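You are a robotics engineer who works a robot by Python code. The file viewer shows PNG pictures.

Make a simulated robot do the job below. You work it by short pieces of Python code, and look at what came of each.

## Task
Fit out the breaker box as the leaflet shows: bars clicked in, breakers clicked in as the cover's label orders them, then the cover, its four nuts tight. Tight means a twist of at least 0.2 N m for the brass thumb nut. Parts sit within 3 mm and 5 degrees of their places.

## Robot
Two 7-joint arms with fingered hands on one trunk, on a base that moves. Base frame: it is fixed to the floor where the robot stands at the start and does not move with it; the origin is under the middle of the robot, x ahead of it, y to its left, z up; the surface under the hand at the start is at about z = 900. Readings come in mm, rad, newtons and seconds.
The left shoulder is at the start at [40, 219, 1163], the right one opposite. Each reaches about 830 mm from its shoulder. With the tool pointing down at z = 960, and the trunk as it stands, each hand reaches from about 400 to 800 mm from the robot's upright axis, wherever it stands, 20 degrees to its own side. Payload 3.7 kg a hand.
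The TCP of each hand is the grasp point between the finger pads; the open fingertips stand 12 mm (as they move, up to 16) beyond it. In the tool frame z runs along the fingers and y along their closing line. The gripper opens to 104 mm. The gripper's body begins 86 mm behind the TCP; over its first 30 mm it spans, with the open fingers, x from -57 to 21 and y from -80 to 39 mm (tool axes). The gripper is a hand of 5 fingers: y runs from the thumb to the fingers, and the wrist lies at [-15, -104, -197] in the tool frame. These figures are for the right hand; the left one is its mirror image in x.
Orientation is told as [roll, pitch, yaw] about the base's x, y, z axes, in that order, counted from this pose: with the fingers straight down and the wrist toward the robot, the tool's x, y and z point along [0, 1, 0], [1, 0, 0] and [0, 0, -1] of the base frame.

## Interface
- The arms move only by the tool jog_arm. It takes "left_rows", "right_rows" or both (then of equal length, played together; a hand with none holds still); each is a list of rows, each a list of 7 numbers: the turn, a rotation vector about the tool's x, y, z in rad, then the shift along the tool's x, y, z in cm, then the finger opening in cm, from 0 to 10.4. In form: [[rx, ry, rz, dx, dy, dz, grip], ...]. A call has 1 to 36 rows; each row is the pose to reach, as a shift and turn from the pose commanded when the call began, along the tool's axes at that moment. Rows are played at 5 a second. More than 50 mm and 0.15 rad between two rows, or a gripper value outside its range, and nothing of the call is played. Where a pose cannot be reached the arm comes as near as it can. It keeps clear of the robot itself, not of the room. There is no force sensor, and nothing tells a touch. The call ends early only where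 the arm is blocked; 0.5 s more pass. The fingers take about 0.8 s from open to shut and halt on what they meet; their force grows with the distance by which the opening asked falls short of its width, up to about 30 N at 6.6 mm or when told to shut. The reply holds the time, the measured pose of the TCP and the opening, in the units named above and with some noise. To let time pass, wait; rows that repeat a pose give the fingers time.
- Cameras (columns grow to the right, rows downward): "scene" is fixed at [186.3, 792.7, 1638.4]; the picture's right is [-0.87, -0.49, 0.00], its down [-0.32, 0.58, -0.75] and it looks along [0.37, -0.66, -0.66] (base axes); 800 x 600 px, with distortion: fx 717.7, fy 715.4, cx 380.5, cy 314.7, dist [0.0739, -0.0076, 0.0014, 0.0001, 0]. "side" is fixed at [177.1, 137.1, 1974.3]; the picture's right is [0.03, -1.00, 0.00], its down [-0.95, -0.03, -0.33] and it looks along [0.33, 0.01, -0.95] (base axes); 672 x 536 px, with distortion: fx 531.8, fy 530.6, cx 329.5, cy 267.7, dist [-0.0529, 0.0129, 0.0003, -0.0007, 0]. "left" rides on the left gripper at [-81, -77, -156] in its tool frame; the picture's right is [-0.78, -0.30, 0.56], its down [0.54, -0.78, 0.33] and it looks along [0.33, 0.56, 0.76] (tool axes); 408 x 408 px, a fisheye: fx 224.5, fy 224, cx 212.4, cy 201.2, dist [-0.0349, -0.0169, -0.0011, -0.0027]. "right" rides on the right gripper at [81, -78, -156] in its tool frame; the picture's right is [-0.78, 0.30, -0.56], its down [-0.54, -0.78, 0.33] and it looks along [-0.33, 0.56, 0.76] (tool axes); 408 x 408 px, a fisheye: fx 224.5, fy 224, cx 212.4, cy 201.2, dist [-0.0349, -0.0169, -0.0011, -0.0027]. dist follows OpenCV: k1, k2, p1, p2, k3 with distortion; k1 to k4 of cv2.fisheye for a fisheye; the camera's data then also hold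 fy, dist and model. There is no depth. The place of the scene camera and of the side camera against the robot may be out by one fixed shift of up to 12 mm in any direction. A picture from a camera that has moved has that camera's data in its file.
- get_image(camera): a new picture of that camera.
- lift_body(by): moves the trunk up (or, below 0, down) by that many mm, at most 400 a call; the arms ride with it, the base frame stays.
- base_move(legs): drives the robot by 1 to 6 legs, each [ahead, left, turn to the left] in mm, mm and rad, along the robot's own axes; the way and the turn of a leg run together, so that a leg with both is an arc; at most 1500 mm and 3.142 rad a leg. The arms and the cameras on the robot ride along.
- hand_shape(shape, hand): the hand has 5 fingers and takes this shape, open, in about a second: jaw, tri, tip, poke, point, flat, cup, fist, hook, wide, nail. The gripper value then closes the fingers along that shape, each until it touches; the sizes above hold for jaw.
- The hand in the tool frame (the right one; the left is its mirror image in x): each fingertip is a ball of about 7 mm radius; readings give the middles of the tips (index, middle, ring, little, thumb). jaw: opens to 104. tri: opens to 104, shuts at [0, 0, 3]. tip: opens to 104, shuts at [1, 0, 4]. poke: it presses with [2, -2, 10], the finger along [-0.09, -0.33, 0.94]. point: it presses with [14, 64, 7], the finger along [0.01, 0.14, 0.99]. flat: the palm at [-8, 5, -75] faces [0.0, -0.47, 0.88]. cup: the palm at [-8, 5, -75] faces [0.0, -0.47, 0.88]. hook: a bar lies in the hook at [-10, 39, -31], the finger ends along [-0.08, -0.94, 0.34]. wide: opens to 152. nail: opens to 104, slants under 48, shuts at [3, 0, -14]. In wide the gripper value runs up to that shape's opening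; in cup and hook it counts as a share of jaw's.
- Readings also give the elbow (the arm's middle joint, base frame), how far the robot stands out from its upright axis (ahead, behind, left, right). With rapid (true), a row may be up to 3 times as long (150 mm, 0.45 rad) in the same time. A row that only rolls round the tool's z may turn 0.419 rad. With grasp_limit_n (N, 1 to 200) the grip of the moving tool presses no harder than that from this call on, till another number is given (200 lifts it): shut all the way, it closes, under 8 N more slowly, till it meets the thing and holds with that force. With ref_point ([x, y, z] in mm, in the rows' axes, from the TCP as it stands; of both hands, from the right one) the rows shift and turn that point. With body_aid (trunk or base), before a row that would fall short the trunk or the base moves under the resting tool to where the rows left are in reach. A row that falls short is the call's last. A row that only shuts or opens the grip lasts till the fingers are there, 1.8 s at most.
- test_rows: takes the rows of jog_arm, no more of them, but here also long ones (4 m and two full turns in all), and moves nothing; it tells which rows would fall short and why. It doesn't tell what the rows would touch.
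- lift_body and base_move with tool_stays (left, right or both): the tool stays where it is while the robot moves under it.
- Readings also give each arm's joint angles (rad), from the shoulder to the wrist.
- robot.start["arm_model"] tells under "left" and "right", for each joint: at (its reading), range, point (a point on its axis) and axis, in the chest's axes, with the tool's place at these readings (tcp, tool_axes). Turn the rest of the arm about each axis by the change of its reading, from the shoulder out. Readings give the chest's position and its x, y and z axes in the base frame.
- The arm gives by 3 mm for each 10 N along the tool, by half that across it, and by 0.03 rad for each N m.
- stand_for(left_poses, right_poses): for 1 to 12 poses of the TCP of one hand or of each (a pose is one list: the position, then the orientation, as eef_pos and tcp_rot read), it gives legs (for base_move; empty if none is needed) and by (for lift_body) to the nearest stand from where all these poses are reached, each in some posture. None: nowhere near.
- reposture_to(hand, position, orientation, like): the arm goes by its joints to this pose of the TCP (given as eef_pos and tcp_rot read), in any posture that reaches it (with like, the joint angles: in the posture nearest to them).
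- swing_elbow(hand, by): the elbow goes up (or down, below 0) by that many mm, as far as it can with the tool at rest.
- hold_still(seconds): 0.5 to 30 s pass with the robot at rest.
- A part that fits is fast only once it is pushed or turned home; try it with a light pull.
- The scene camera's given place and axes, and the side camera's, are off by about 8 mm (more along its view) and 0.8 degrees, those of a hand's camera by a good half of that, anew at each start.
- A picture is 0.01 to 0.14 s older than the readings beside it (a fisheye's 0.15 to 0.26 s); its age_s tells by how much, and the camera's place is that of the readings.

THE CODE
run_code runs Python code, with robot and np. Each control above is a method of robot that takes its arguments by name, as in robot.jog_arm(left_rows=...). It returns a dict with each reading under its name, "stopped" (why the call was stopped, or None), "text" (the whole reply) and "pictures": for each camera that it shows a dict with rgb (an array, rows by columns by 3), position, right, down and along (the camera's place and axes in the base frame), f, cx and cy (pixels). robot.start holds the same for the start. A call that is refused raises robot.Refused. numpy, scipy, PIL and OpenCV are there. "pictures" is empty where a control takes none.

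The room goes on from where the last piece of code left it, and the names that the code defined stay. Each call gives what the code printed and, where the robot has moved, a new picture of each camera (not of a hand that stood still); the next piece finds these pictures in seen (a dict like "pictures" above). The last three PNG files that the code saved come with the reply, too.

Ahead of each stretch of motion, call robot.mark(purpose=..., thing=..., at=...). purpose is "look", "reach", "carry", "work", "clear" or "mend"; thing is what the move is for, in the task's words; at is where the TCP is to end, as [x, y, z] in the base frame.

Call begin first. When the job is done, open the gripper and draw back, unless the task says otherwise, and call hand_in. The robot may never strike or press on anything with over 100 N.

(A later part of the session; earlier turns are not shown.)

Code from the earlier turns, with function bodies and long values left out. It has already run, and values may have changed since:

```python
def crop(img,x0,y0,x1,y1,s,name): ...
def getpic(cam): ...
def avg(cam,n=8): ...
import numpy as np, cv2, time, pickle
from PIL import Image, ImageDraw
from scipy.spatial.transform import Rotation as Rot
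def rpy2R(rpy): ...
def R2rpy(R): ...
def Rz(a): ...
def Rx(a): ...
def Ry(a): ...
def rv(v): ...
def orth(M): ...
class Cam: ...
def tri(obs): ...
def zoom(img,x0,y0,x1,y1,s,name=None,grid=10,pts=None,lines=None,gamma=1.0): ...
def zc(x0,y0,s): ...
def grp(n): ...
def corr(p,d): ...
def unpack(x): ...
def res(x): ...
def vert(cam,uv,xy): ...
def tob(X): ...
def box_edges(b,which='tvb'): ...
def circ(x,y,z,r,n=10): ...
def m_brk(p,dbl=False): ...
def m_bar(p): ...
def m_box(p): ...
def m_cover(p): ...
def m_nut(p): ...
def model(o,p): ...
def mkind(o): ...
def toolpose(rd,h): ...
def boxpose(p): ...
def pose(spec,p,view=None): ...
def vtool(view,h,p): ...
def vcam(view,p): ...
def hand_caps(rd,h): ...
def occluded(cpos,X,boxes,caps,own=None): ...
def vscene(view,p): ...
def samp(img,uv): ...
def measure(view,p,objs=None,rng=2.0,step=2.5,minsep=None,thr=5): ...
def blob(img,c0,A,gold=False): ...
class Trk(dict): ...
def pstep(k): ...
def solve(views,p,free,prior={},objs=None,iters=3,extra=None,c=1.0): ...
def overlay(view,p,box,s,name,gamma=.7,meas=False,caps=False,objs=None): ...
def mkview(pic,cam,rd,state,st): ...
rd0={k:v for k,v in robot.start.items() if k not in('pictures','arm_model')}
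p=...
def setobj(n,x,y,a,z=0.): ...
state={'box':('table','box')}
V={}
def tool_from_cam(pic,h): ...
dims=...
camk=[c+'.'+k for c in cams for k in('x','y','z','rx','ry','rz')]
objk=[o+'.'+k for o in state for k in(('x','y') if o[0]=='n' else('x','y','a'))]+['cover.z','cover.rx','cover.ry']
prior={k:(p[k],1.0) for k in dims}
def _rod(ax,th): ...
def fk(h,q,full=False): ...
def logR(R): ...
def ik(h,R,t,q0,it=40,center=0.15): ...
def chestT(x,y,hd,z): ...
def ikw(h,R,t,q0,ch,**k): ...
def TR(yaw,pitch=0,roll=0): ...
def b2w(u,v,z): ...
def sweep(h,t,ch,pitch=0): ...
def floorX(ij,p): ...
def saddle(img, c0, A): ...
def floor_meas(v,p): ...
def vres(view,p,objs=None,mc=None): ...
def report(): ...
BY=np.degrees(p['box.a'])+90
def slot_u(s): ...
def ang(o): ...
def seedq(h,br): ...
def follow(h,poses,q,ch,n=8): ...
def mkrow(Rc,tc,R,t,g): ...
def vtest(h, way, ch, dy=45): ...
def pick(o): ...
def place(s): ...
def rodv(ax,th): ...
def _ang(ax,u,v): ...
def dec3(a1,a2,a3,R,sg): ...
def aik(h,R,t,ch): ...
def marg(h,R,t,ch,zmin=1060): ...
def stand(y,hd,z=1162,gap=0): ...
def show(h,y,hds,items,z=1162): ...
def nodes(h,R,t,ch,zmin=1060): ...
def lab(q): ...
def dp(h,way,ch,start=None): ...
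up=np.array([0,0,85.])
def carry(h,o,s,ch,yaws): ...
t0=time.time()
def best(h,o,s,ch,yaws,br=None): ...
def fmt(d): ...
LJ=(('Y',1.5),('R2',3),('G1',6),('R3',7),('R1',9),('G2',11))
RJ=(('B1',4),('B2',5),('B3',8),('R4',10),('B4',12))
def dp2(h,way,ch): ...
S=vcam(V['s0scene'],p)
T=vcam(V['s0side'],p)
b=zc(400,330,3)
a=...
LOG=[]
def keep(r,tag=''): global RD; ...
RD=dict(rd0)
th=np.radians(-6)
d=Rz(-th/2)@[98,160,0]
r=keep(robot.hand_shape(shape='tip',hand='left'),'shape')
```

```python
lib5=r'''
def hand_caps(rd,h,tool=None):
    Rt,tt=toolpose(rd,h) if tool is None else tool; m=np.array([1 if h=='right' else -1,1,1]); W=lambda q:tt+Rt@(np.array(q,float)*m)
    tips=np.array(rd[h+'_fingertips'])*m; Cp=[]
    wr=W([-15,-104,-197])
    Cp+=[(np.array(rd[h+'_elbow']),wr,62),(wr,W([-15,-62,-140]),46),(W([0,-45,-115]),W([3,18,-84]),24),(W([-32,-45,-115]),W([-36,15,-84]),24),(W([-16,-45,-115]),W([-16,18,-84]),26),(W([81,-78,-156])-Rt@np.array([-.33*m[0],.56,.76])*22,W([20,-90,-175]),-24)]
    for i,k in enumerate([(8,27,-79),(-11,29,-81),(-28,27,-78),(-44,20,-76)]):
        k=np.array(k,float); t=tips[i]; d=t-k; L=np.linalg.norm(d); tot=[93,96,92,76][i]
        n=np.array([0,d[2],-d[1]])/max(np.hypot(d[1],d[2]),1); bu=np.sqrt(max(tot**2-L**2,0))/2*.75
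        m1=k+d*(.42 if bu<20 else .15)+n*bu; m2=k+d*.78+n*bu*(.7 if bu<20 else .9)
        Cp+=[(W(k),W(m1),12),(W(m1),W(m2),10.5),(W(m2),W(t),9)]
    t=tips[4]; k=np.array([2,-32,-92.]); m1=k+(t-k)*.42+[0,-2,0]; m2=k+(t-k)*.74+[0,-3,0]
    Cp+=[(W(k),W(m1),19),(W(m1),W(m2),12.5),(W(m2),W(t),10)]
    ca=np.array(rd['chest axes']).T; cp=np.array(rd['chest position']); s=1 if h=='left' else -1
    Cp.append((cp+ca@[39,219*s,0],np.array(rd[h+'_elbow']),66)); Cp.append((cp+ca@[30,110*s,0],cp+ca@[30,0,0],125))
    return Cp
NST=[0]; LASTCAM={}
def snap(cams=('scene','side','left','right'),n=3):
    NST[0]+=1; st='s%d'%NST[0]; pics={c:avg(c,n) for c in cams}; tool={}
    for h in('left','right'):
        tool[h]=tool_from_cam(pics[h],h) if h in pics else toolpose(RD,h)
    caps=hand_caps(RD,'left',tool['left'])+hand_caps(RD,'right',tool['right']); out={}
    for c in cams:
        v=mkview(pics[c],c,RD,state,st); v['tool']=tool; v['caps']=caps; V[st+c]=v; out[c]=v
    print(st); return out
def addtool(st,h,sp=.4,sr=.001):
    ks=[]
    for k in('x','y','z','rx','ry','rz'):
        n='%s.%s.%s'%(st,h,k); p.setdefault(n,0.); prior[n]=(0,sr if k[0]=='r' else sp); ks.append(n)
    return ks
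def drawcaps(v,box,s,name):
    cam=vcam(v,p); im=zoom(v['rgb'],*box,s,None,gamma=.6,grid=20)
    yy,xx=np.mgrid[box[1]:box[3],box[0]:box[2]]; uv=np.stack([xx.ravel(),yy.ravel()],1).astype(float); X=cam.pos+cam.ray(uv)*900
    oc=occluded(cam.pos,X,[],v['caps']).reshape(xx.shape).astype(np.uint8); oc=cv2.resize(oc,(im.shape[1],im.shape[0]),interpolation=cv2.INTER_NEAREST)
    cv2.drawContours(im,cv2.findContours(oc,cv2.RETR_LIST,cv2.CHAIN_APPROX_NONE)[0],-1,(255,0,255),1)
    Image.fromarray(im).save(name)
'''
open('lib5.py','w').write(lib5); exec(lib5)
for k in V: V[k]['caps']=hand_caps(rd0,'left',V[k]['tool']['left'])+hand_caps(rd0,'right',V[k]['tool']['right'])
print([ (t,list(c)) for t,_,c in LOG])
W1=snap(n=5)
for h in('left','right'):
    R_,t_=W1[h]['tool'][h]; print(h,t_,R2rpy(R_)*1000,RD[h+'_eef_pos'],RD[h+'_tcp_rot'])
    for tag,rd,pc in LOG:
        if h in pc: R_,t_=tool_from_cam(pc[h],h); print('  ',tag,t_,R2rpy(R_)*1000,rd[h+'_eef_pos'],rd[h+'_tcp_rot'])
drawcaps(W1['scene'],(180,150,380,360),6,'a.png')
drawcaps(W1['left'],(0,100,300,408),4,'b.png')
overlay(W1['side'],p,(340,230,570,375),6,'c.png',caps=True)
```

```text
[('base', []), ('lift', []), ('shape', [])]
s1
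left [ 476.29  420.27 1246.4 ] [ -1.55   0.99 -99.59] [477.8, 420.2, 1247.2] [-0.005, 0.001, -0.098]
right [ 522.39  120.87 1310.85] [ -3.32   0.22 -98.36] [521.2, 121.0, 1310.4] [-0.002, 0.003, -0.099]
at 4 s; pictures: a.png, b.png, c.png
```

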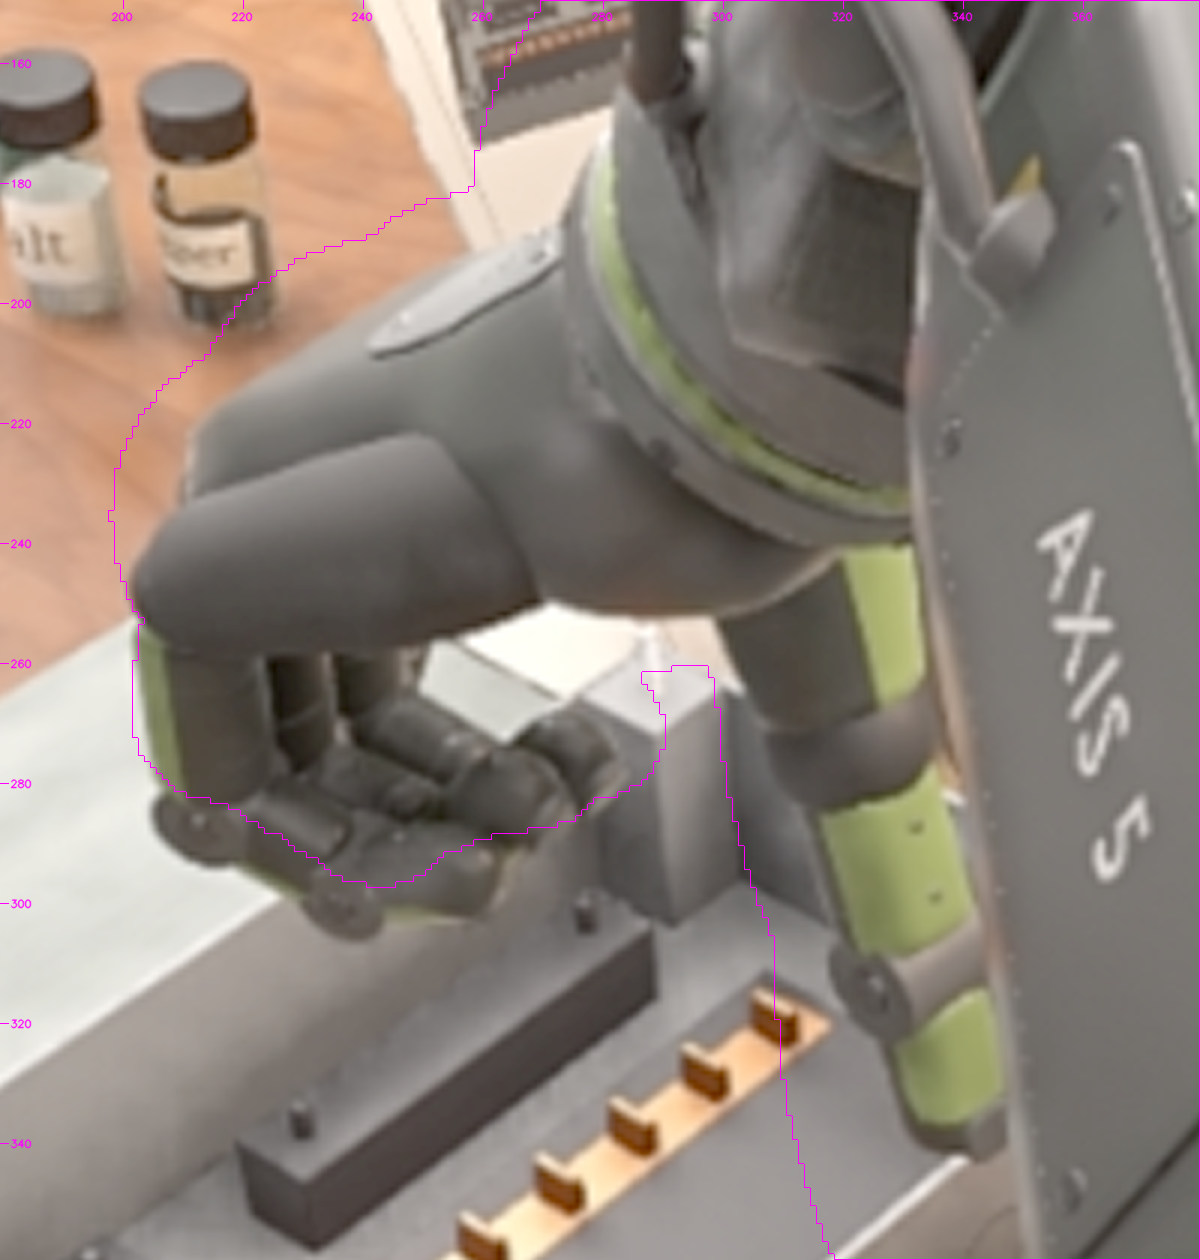

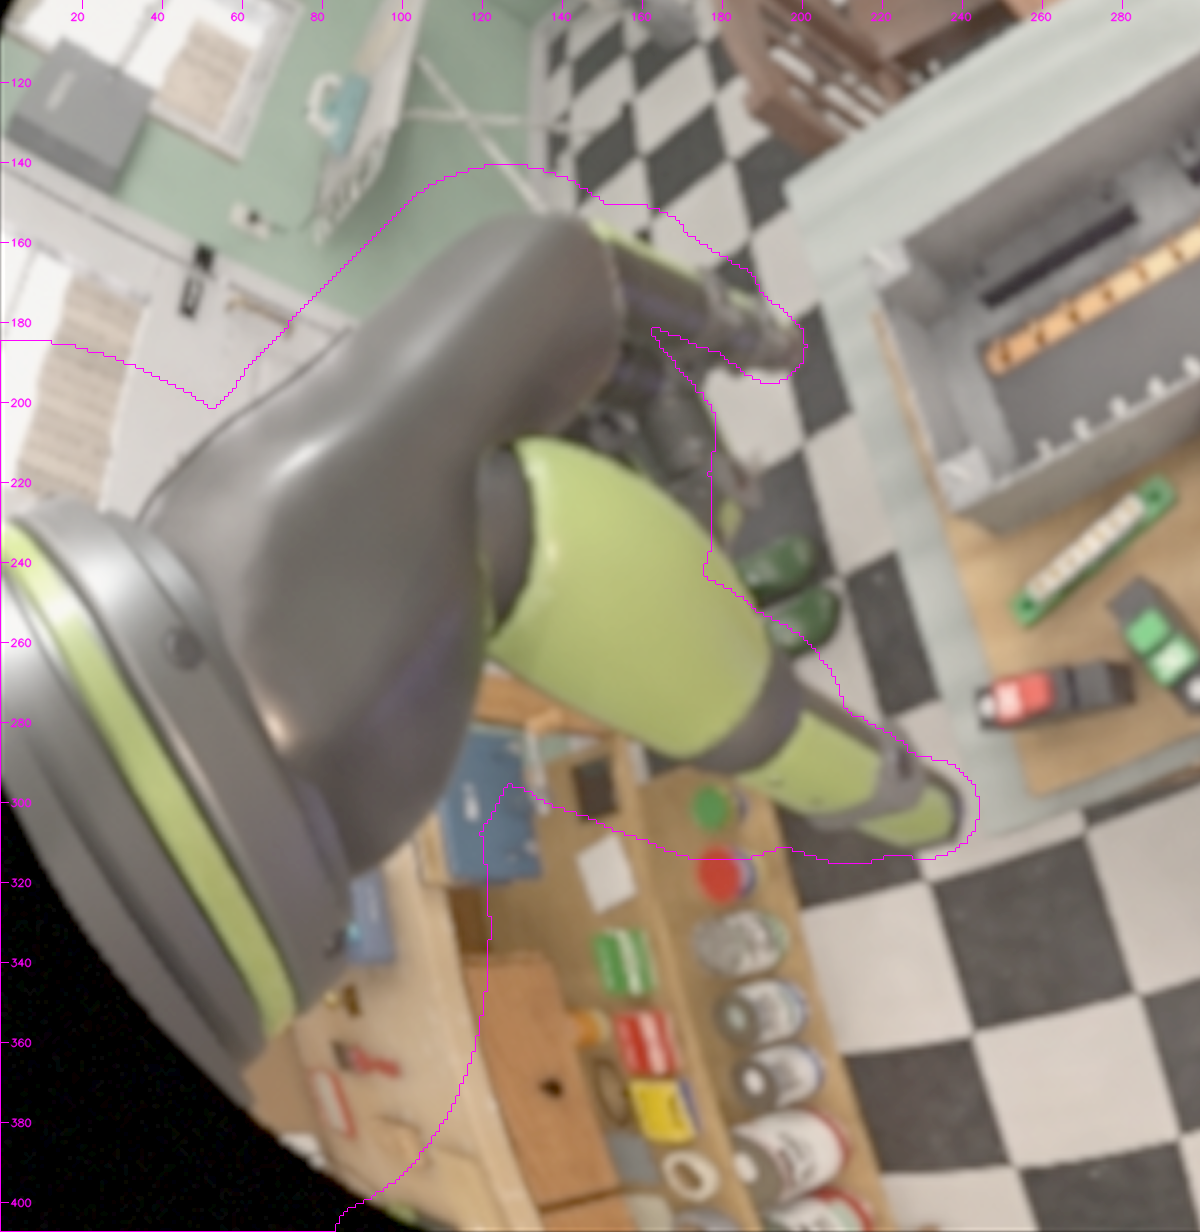

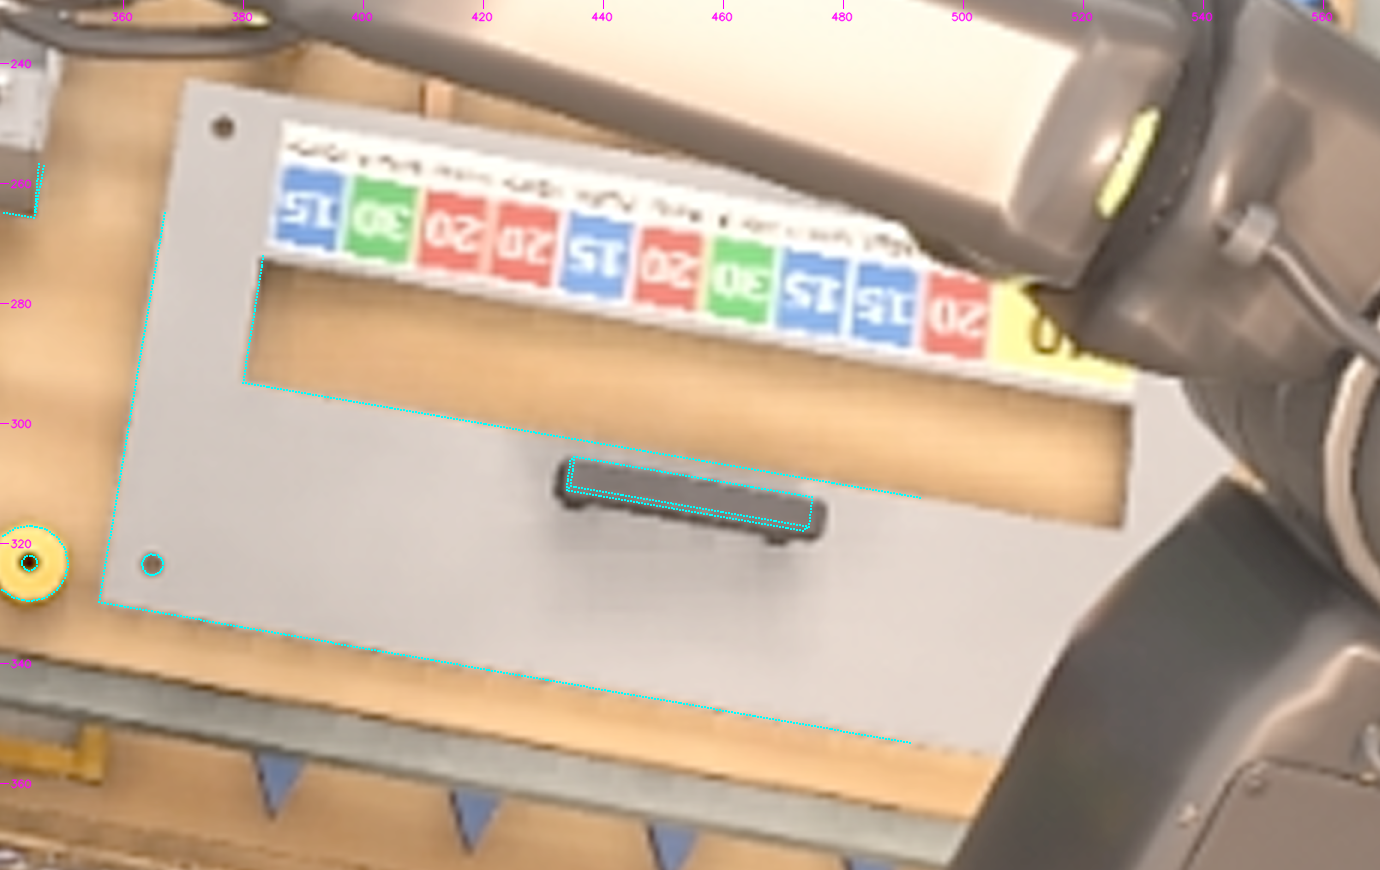

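```python
p.update(hl=90.,hw=12.,hv=30.,su=174.3)
cov_k=['hl','hw','hv','hz','ht']
for k in cov_k: prior[k]=(p[k],4.)
tk=[]
for st in('s0','s1'):
    for h in('left','right'): tk+=addtool(st,h,.7,.0012)
dims=[k for k in dims if k not in('pitch',)]
flk=['fl.x','fl.y','fl.a']
for v in W1.values(): floor_meas(v,p)
t0=time.time()
for rng in(2.5,1.3):
    for v in V.values(): measure(v,p,rng=rng if v['st']=='s1' else 1.3)
    sd,N,e=solve(list(V.values()),p,dims+cov_k+camk+objk+['z0']+flk+tk,prior,iters=2); print(N,e,time.time()-t0)
report(); print({k:round(float(p[k]),2) for k in dims+cov_k+flk})
print(np.array([p[k]*(1000 if '.r' in k[-3:] else 1) for k in tk]).reshape(-1,6))
overlay(W1['scene'],p,(460,180,630,340),7,'a.png',caps=False,objs=['cover'],meas=True)
CH=chestT(98.3,162,-0.1,1224.2)
for roll in(0,5,10,15,20):
    a=np.degrees(p['wbar.a']); t=np.array([p['wbar.x'],p['wbar.y'],927]); tp=b2w(-80,62,48)
    print(roll,[ (marg('left',TR(y,0,roll),q,CH).round(2).tolist(),round(aik('left',TR(y,0,roll),q,CH)[3]) if aik('left',TR(y,0,roll),q,CH) else None) for q,y in((t,a),(t+[0,0,40],a),(t+[25,-10,100],a-20),(tp+[0,0,50],BY-90),(tp,BY-90))])
```

```text
7146 0.46859070466960767 24.02156639099121
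7082 0.4288161563113274 48.81355357170105
scene [-1.02 -5.97 -6.21 -2.27 16.08 -0.8 ] [1.84 0.81 0.78 0.25 1.58 1.41]
side [ 5.74 -2.83 -7.47 -5.38  2.61 11.18] [1.19 0.94 0.39 0.19 0.7  1.99]
left [ 4.27  4.22  2.98 -5.82  0.69  2.24] [1.03 1.03 0.88 1.44 1.15 1.78]
right [-1.64 -3.01  2.69  4.46  5.27 -1.3 ] [0.96 1.03 0.82 1.44 1.13 1.77]
box [669.46 276.44  -9.34 908.41   1.02   1.01   0.48]
{'bw': 24.05, 'bl': 75.38, 'bh': 49.47, 'nw': 23.66, 'n0': -20.55, 'n1': 20.77, 'nh': 63.64, 'tw': 15.61, 't0': -1.43, 't1': 11.61, 'th': 73.01, 'lw': 19.22, 'l0': -19.09, 'l1': -4.87, 'sy': -29.89, 'sz': 1.2, 'sr': 4.94, 'al': 115.93, 'aw': 18.03, 'ah': 11.5, 'ml': 79.28, 'mw': 11.84, 'mh': 20.99, 'peg': 94.86, 'gp': 10.97, 'gz': 1.78, 'L': 378.77, 'W': 189.57, 'H': 69.04, 'wt': 2.01, 'pu': 160.9, 'pv': 66.11, 'fz': 4.63, 'su': 173.09, 'sv': 79.21, 'ku': 80.03, 'kl': 119.41, 'kv': 61.66, 'kw': 22.92, 'kh': 29.36, 'dl': 315.72, 'd1': 30.16, 'dh': 12.64, 'cl': 303.69, 'cv': 10.05, 'cw': 16.38, 'xt': 3.6, 'xl': 13.99, 'xh': 13.2, 'CL': 377.81, 'CW': 189.85, 'wl': 305.15, 'w0': -41.79, 'w1': 10.94, 'ur': 12.74, 'uh': 15.11, 'hl': 91.2, 'hw': 12.19, 'hv': 30.25, 'hz': 32.61, 'ht': 8.0, 'fl.x': 345.46, 'fl.y': -67.0, 'fl.a': -0.16}
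[[-0.52 -0.78 -0.37  0.21 -0.45 -0.73]
 [ 0.36  0.2   0.25 -0.16 -1.1  -0.35]
 [ 0.34  0.71  0.05  0.08  0.58  0.76]
 [-0.19 -0.02 -0.31 -0.05  0.84  0.37]]
0 [([0.21, 0.21], 287), ([0.17, 0.17], 275), ([0.37, 0.08], 327), ([-1.0, -1.0], None), ([-1.0, -1.0], None)]
5 [([0.18, 0.18], 276), ([0.13, 0.13], 264), ([0.31, 0.02], 312), ([0.01, 0.01], 605), ([-0.04, -0.04], 608)]
10 [([0.14, 0.14], 267), ([0.1, 0.1], 255), ([0.25, 0.25], 296), ([0.21, 0.21], 588), ([0.16, 0.16], 592)]
15 [([0.11, 0.11], 260), ([0.07, 0.07], 246), ([0.2, 0.2], 282), ([0.41, 0.41], 572), ([0.36, 0.36], 576)]
20 [([0.09, 0.09], 254), ([0.04, 0.04], 240), ([0.14, 0.14], 267), ([0.61, 0.61], 556), ([0.55, 0.55], 561)]
at 4 s; pictures: a.png
```

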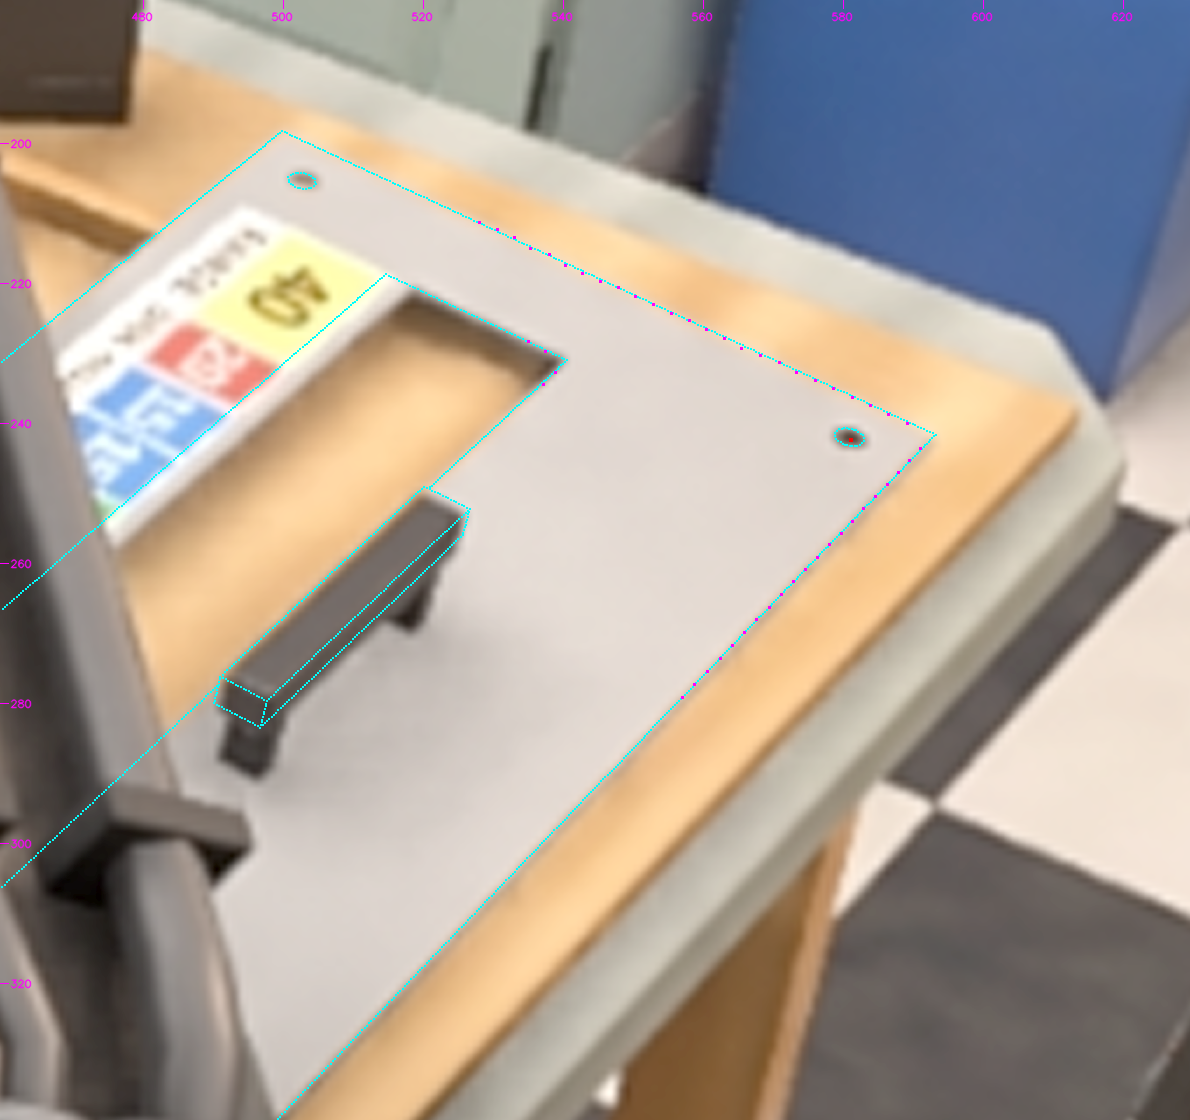

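```python
def chest():
    return orth(np.array(RD['chest axes']).T),np.array(RD['chest position'],float)
def bestq(h,R,t,l,ch=None,zmin=1060):
    Q,m,el=nodes(h,R,t,ch or chest(),zmin); k=[i for i in range(len(Q)) if lab(Q[i])==l]
    return [(Q[i],m[i],el[i]) for i in k]
def jpath(h,qa,qb,n=9):
    ch=chest()
    for s in np.linspace(0,1,n):
        R,t,Ps,As=fk(h,qa+(qb-qa)*s,True); print('  ',np.round(ch[0]@t+ch[1]),np.round(np.degrees(R2rpy(ch[0]@R))),'elbow',np.round(ch[0]@Ps[3]+ch[1]))
aw=np.degrees(p['wbar.a']); tw=np.array([p['wbar.x'],p['wbar.y'],927.])
for nm,h,R,t in (('pick','left',TR(aw,0,12),tw),('pre','left',TR(aw,0,12),tw+[45,0,135]),('park','right',TR(10),np.array([560,-170,1130.]))):
    L=bestq(h,R,t,'N-'); print(nm)
    for q,m,el in L[::2]: print('  ',q,round(m,2),el.round())
```

```text
pick
   [ 0.91  0.74 -1.32  2.38  0.58 -1.31  0.52] 0.13 [ 375.  552. 1076.]
   [ 1.12  0.76 -1.54  2.38  0.58 -1.22  0.67] 0.13 [ 397.  555. 1119.]
   [ 1.33  0.75 -1.76  2.38  0.58 -1.13  0.82] 0.13 [ 415.  550. 1163.]
   [ 1.53  0.7  -1.97  2.38  0.55 -1.04  0.98] 0.13 [ 430.  538. 1207.]
   [ 1.7   0.63 -2.16  2.38  0.51 -0.95  1.15] 0.13 [ 440.  519. 1249.]
   [ 1.85  0.53 -2.32  2.38  0.45 -0.88  1.34] 0.13 [ 445.  494. 1289.]
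   [ 1.97  0.42 -2.45  2.38  0.36 -0.81  1.55] 0.12 [ 446.  462. 1325.]
   [ 2.07  0.29 -2.56  2.38  0.25 -0.76  1.77] 0.0 [ 442.  426. 1357.]
pre
   [ 0.96  0.5  -0.75  2.3   0.94 -1.75  0.28] 0.21 [ 412.  489. 1072.]
   [ 1.09  0.6  -0.91  2.3   1.01 -1.62  0.37] 0.21 [ 418.  516. 1110.]
   [ 1.25  0.69 -1.09  2.3   1.07 -1.47  0.45] 0.21 [ 422.  536. 1153.]
   [ 1.44  0.74 -1.29  2.3   1.11 -1.33  0.53] 0.21 [ 422.  550. 1198.]
   [ 1.65  0.77 -1.52  2.3   1.15 -1.18  0.6 ] 0.21 [ 418.  556. 1244.]
   [ 1.86  0.76 -1.75  2.3   1.17 -1.03  0.68] 0.21 [ 412.  554. 1290.]
   [ 2.06  0.72 -1.97  2.3   1.19 -0.88  0.75] 0.21 [ 402.  545. 1335.]
   [ 2.23  0.64 -2.16  2.3   1.19 -0.72  0.84] 0.21 [ 390.  529. 1378.]
   [ 2.37  0.55 -2.33  2.3   1.16 -0.57  0.94] 0.21 [ 375.  506. 1416.]
   [ 2.49  0.43 -2.46  2.3   1.09 -0.42  1.09] 0.1 [ 359.  477. 1449.]
park
   [ 2.53  1.03 -2.46  1.9   1.7  -0.84  0.49] 0.11 [ 200. -337. 1359.]
   [ 2.32  1.12 -2.16  1.9   1.59 -0.99  0.51] 0.41 [ 206. -351. 1321.]
   [ 2.01  1.17 -1.77  1.9   1.5  -1.13  0.5 ] 0.61 [ 215. -358. 1281.]
   [ 1.66  1.17 -1.34  1.9   1.41 -1.28  0.49] 0.61 [ 226. -359. 1242.]
   [ 1.36  1.11 -0.95  1.9   1.33 -1.43  0.46] 0.58 [ 240. -353. 1204.]
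   [ 1.15  1.02 -0.67  1.9   1.24 -1.57  0.41] 0.44 [ 256. -341. 1168.]
   [ 1.03  0.9  -0.45  1.9   1.14 -1.7   0.36] 0.3 [ 273. -322. 1135.]
   [ 0.95  0.77 -0.29  1.9   1.03 -1.83  0.29] 0.17 [ 291. -298. 1107.]
   [ 0.91  0.64 -0.16  1.9   0.91 -1.95  0.2 ] 0.05 [ 310. -270. 1084.]
   [ 2.54 -0.32  2.46  1.9  -1.65 -0.9  -1.63] 0.09 [ 308.    6. 1467.]
at 4 s; pictures: none, as the robot has not moved
```

```python
qR=np.array([1.66,1.17,-1.34,1.9,1.41,-1.28,0.49]); qL=np.array([1.54,0.755,-1.4,2.3,1.13,-1.25,0.56])
print('R'); jpath('right',np.array(RD['right_joint angles']),qR)
print('L'); jpath('left',np.array(RD['left_joint angles']),qL)
```

```text
R
   [ 519.  118. 1310.] [-0.  0. -6.] elbow [ 347. -157. 1419.]
   [ 480.  189. 1310.] [33. 22. -2.] elbow [ 349. -191. 1396.]
   [ 458.  227. 1378.] [75. 46. 13.] elbow [ 346. -223. 1371.]
   [ 490.  207. 1467.] [147.  56.  60.] elbow [ 337. -253. 1346.]
   [ 571.  129. 1515.] [-153.   34.   93.] elbow [ 324. -281. 1321.]
   [ 657.   20. 1481.] [-117.    1.   94.] elbow [ 306. -305. 1297.]
   [ 697.  -81. 1373.] [-78. -24.  73.] elbow [ 283. -327. 1275.]
   [ 662. -146. 1236.] [-31. -25.  35.] elbow [ 256. -344. 1257.]
   [ 561. -172. 1129.] [0. 0. 9.] elbow [ 226. -359. 1242.]
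L
   [ 474.  418. 1249.] [-0.  0. -6.] elbow [ 187.  657. 1367.]
   [ 484.  447. 1220.] [-5. -1. -4.] elbow [ 180.  678. 1317.]
   [ 496.  450. 1185.] [-9. -1. -5.] elbow [ 190.  688. 1268.]
   [ 508.  428. 1151.] [-12.  -1.  -9.] elbow [ 215.  687. 1224.]
   [ 518.  385. 1124.] [-13.  -2. -17.] elbow [ 252.  676. 1191.]
   [ 523.  330. 1104.] [-11.  -3. -26.] elbow [ 297.  656. 1173.]
   [ 519.  272. 1091.] [ -6.  -4. -38.] elbow [ 344.  627. 1173.]
   [ 507.  219. 1078.] [  2.  -4. -50.] elbow [ 387.  592. 1189.]
   [ 494.  181. 1064.] [ 12.  -0. -61.] elbow [ 421.  552. 1220.]
at 4 s; pictures: none, as the robot has not moved
```

```python
lib6=r'''
def vec(t,yaw,pitch=0,roll=0,g=None): return np.array([*t,yaw,pitch,roll,np.nan if g is None else g],float)
def vR(v): return TR(v[3],v[4],v[5])
def R2v(R,t,g,yaw0):
    r,pi,y=np.degrees(R2rpy(R)); y=(y-yaw0+180)%360-180+yaw0; return np.array([*t,y,pi,r,g])
def plan(h,way,v=40.,w=7.6,blend=35.,acc=2.0,gs=30.):
    P=[CV[h].copy()]
    for q in way:
        q=np.array(q,float); q=np.where(np.isnan(q),P[-1],q); P.append(q)
    P=np.array(P)
    def L(d): d=np.atleast_2d(d); return np.maximum.reduce([np.linalg.norm(d[:,:3],axis=1)/v,np.linalg.norm(d[:,3:6],axis=1)/w,np.abs(d[:,6])/gs])
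    pts=[P[0]]
    for i in range(1,len(P)-1):
        a,b=P[i-1]-P[i],P[i+1]-P[i]; bl=blend[i-1] if np.ndim(blend) else blend
        fa=min(.5,bl/max(np.linalg.norm(a[:3]),1e-6)); fb=min(.5,bl/max(np.linalg.norm(b[:3]),1e-6))
        if bl==0: fa=fb=0
        for s in np.linspace(0,1,11): pts.append(P[i]+a*fa*(1-s)**2+b*fb*s*s)
    pts.append(P[-1]); pts=np.array(pts); s=np.r_[0,np.cumsum(L(np.diff(pts,axis=0))+1e-9)]; T=s[-1]
    n=1
    while True:
        k=np.arange(n)+.5; sp=np.minimum(1,np.minimum(k/acc+.05,(n-k)/(acc*1.25)))
        if sp.sum()>=T: break
        n+=1
    u=np.cumsum(sp)/sp.sum()*T
    return np.stack([np.interp(u,s,pts[:,j]) for j in range(7)],1)
def torows(c,P):
    Rc=vR(c); rows=[]; last=np.zeros(3)
    for q in P:
        w=Rot.from_matrix(Rc.T@vR(q)).as_rotvec(); n=np.linalg.norm(w)
        if n>1e-6:
            w2=w/n*(n-2*np.pi)
            if np.linalg.norm(w2-last)<np.linalg.norm(w-last): w=w2
        last=w; rows.append([round(float(x),5) for x in np.r_[w,Rc.T@(q[:3]-c[:3])/10,min(max(q[6],0),104)/10]])
    return rows
def test(h,P):
    P=np.array(P); P=P if len(P)<=36 else P[np.round(np.linspace(0,len(P)-1,36)).astype(int)]
    r=robot.test_rows(**{h+'_rows':torows(CV[h],P)}); return r['text'].split('\n')[0]
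def meas(h):
    return R2v(*toolpose(RD,h),RD[h+'_grip_width'],CV[h][3])
def run(h,P,check=True,**kw):
    P=np.array(P)
    if check:
        t=test(h,P)
        if 'every row' not in t: print('NOT RUN:',t); raise RuntimeError('reach')
    for i in range(0,len(P),36):
        Q=P[i:i+36]; r=keep(robot.jog_arm(**{h+'_rows':torows(CV[h],Q)},**kw),'jog'); CV[h]=Q[-1].copy(); LOG[-1][1]['cmd']={k:v.copy() for k,v in CV.items()}
        m=meas(h); print('t',r['t'],h,len(Q),'rows; cmd',CV[h].round(1),'err',(m-CV[h])[:6].round(2),'grip',m[6],'trunk',RD['chest position'][2])
        ex=[l for l in r['text'].split('\n') if not l.startswith(('t:','left_','right_','trunk tr','robot x','stands','chest'))]
        if ex: print(ex)
        if r.get('stopped'): raise RuntimeError('stopped')
    return r
def go(h,way,check=True,limit=None,**k):
    return run(h,plan(h,way,**k),check,**({'grasp_limit_n':limit} if limit else {}))
def repost(h,q,like):
    r=keep(robot.reposture_to(hand=h,position=[float(x) for x in q[:3]],orientation=[float(x) for x in R2rpy(vR(q))],like=[float(x) for x in like]),'repost')
    g=CV[h][6]; CV[h]=np.array(q,float); CV[h][6]=g
    print('t',r['t'],'err',(meas(h)-CV[h]).round(2),RD[h+'_joint angles'],RD[h+'_elbow'],RD['chest position']); return r
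'''
open('lib6.py','w').write(lib6); exec(lib6)
CV={'right':np.array([521.6,120.8,1310.3,-5.67,0.1,-0.13,104.]),'left':np.array([477.6,420.5,1246.6,-5.67,.05,-.18,104.])}
robot.mark(purpose='clear',thing='right hand out of the way, toward the blue breakers',at=[560,-170,1140])
r=go('right',[vec([560,-170,1140],0)]); print(RD['right_joint angles'],RD['right_elbow'])
robot.mark(purpose='reach',thing='white bar',at=[449,184,927])
r=repost('left',vec(tw+[30,0,115],aw,0,12),qL)
W2=snap()
```

```text
t 7.8 right 11 rows; cmd [ 560. -170. 1140.    0.    0.    0.  104.] err [-0.4  -0.3  -0.2   0.17  0.    0.29] grip 103.7 trunk 1225.0
["right joints allow a turn about the tool's z of: [2.967, -0.349]"]
[1.848, 1.157, -1.527, 1.944, -1.773, 1.309, -2.421] [225.3, -358.0, 1266.5]
t 12.3 err [-0.84 -1.24  0.3   0.3  -0.17 -0.03  0.1 ] [1.503, 0.764, -1.431, 2.37, 1.054, -1.265, 0.639] [422.4, 556.0, 1208.6] [99.2, 160.5, 1221.4]
s2
at 12 s; pictures: scene, right, left, side
```

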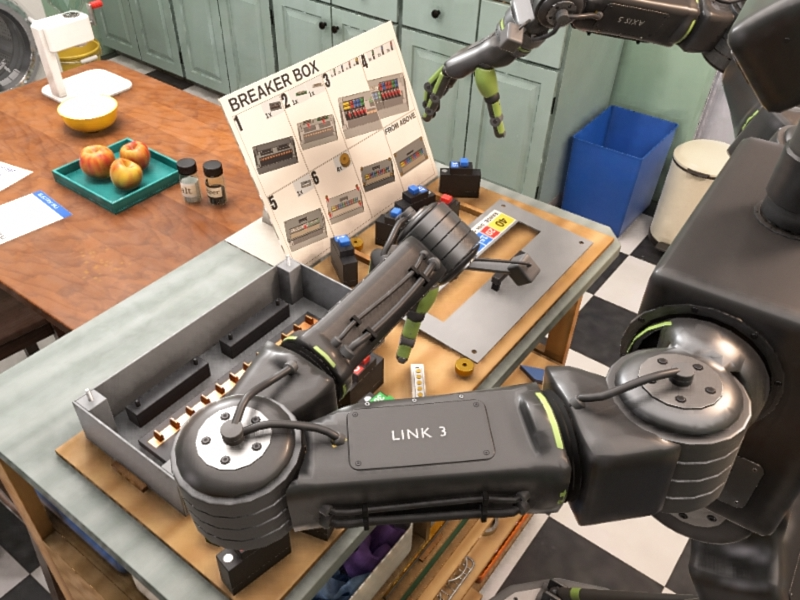

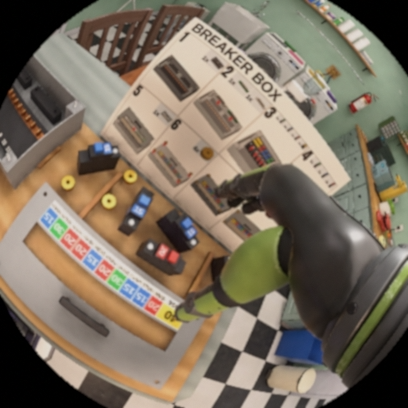

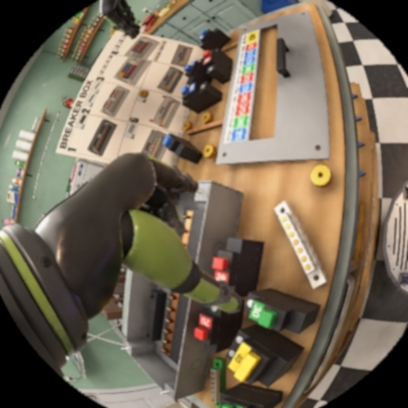

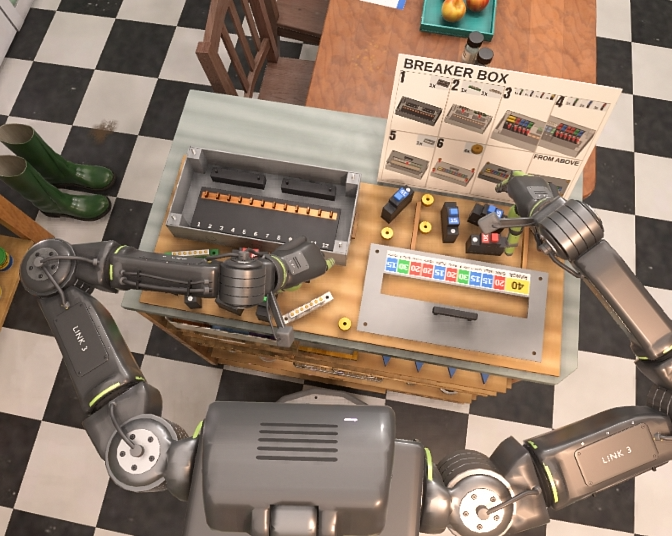

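```python
def settool(W):
    # tool pose = mean of the reading and the hand camera's given pose
    v0=list(W.values())[0]; tool={}
    for h in('left','right'):
        Ra,ta=v0['tool'][h]; Rb,tb=toolpose(v0['rd'],h); tool[h]=(orth(Ra+Rb),(ta+tb)/2)
    print({h:((v0['tool'][h][1]-toolpose(v0['rd'],h)[1]).round(2),(logR(v0['tool'][h][0]@toolpose(v0['rd'],h)[0].T)*1000).round(1)) for h in tool})
    for v in W.values(): v['tool']=tool
for st in('s0','s1','s2'): settool({k:v for k,v in V.items() if v['st']==st})
for k in tk: prior[k]=(0,.001 if '.r' in k[-3:] else .5)
for h in('left','right'): tk+=addtool('s2',h,.5,.001)
for v in W2.values(): floor_meas(v,p)
t0=time.time()
act=[V[k] for k in V if not(V[k]['st']=='s1' and V[k]['cam']=='scene')]
for v in W2.values(): measure(v,p,rng=3)
sd,N,e=solve(list(W2.values()),p,[k for k in tk if k.startswith('s2')],{},iters=3)
for v in W2.values(): measure(v,p,rng=1.5)
sd,N,e=solve(act,p,dims+cov_k+camk+objk+['z0']+flk+tk,prior,iters=3); print(N,e,time.time()-t0)
report(); print({k:round(float(p[k]),2) for k in dims+cov_k+flk})
print(np.array([p[k]*(1000 if '.r' in k[-3:] else 1) for k in tk]).reshape(-1,6))
def tipview(v,hands,box,s,name=None,gamma=.6):
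    cam=vcam(v,p); L=[]
    for h in hands:
        Rt,tt=vtool(v,h,p)
        for q in v['rd'][h+'_fingertips']:
            X=tt+Rt@q; d=X-cam.pos; d/=np.linalg.norm(d); a=np.cross(d,[0,0,1.]); a/=np.linalg.norm(a); b=np.cross(d,a); th=np.linspace(0,2*np.pi,25)
            L.append(cam.proj(X+7*(np.cos(th)[:,None]*a+np.sin(th)[:,None]*b)))
    return zoom(v['rgb'],*box,s,name,lines=L,gamma=gamma)
overlay(W2['left'],p,(170,100,370,400),4.5,'a.png',caps=True,meas=True)
ims=[tipview(W2['scene'],['left'],(380,320,440,380),7),tipview(W2['scene'],['right'],(470,90,530,150),7),tipview(W2['scene'],['right'],(405,75,465,135),7)]
ims2=[tipview(V['s0scene'],['left'],(500,305,560,365),7),tipview(V['s0scene'],['right'],(535,95,595,155),7),tipview(V['s1scene'],['left'],(305,295,365,355),7)]
ims3=[tipview(W2['left'],['left'],(200,270,260,330),7),tipview(W2['left'],['left'],(160,155,220,215),7),tipview(W2['side'],['left'],(295,235,355,295),7)]
ims4=[tipview(W2['right'],['right'],(160,280,220,340),7),tipview(W2['right'],['right'],(205,165,265,225),7),tipview(W2['side'],['right'],(485,215,545,275),7)]
Image.fromarray(np.vstack([np.hstack(x) for x in(ims,ims2,ims3,ims4)])).save('b.png')
```

```text
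{'left': (array([-0.93,  1.72, -0.4 ]), array([-0.2, -1.1,  0.9])), 'right': (array([ 0.87,  0.21, -0.01]), array([-0.2,  1.1,  0.9]))}
{'left': (array([-1.51,  0.07, -0.8 ]), array([ 3.4, -0.4, -1.6])), 'right': (array([ 1.19, -0.13,  0.45]), array([-1.6, -2.6,  0.6]))}
{'left': (array([ 0.11,  1.79, -0.19]), array([ 2.2, -0.8, -3.9])), 'right': (array([-1.22,  1.53,  0.31]), array([-0.7, -0.8, -1. ]))}
8925 0.42518816653083 23.80816888809204
scene [ 2.35 -6.06 -6.2  -2.19 14.05 -2.26] [1.07 0.55 0.5  0.23 1.07 0.97]
side [ 7.38 -1.85 -7.88 -5.41  1.73  8.7 ] [0.64 0.55 0.26 0.16 0.48 1.35]
left [ 5.76  5.39  2.12 -7.55 -0.01  1.56] [0.53 0.56 0.49 1.05 0.77 1.18]
right [-1.34 -1.68  2.31  6.14  5.94 -3.53] [0.58 0.62 0.52 1.   0.8  1.22]
box [667.87 276.04  -9.19 908.75   0.58   0.68   0.42]
{'bw': 24.0, 'bl': 75.31, 'bh': 49.23, 'nw': 23.68, 'n0': -20.36, 'n1': 20.76, 'nh': 63.4, 'tw': 15.87, 't0': -1.58, 't1': 11.68, 'th': 72.85, 'lw': 19.01, 'l0': -19.09, 'l1': -4.8, 'sy': -29.89, 'sz': 1.32, 'sr': 4.94, 'al': 115.98, 'aw': 18.07, 'ah': 11.41, 'ml': 79.13, 'mw': 11.98, 'mh': 20.88, 'peg': 95.02, 'gp': 10.96, 'gz': 1.8, 'L': 378.72, 'W': 189.51, 'H': 68.94, 'wt': 2.02, 'pu': 160.9, 'pv': 66.12, 'fz': 4.6, 'su': 173.75, 'sv': 79.08, 'ku': 80.03, 'kl': 119.48, 'kv': 61.72, 'kw': 22.97, 'kh': 29.29, 'dl': 316.01, 'd1': 30.17, 'dh': 12.47, 'cl': 303.66, 'cv': 10.12, 'cw': 16.28, 'xt': 3.56, 'xl': 14.12, 'xh': 13.23, 'CL': 379.07, 'CW': 189.5, 'wl': 306.31, 'w0': -41.53, 'w1': 10.83, 'ur': 12.81, 'uh': 15.0, 'hl': 90.09, 'hw': 13.24, 'hv': 30.43, 'hz': 30.96, 'ht': 9.82, 'fl.x': 344.95, 'fl.y': -68.13, 'fl.a': -0.16}
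[[-0.19 -0.43  0.09 -0.65 -1.34  0.07]
 [ 0.57  0.3   0.06  0.85 -0.33 -0.09]
 [ 0.06  0.39  0.29  0.67  0.05  0.61]
 [ 0.13 -0.07 -0.15  0.5   0.2   0.87]
 [ 0.09  0.06 -0.57  1.33  0.51 -0.32]
 [-0.66 -0.19  0.06 -1.56 -0.17 -0.65]]
at 12 s; pictures: a.png, b.png
```

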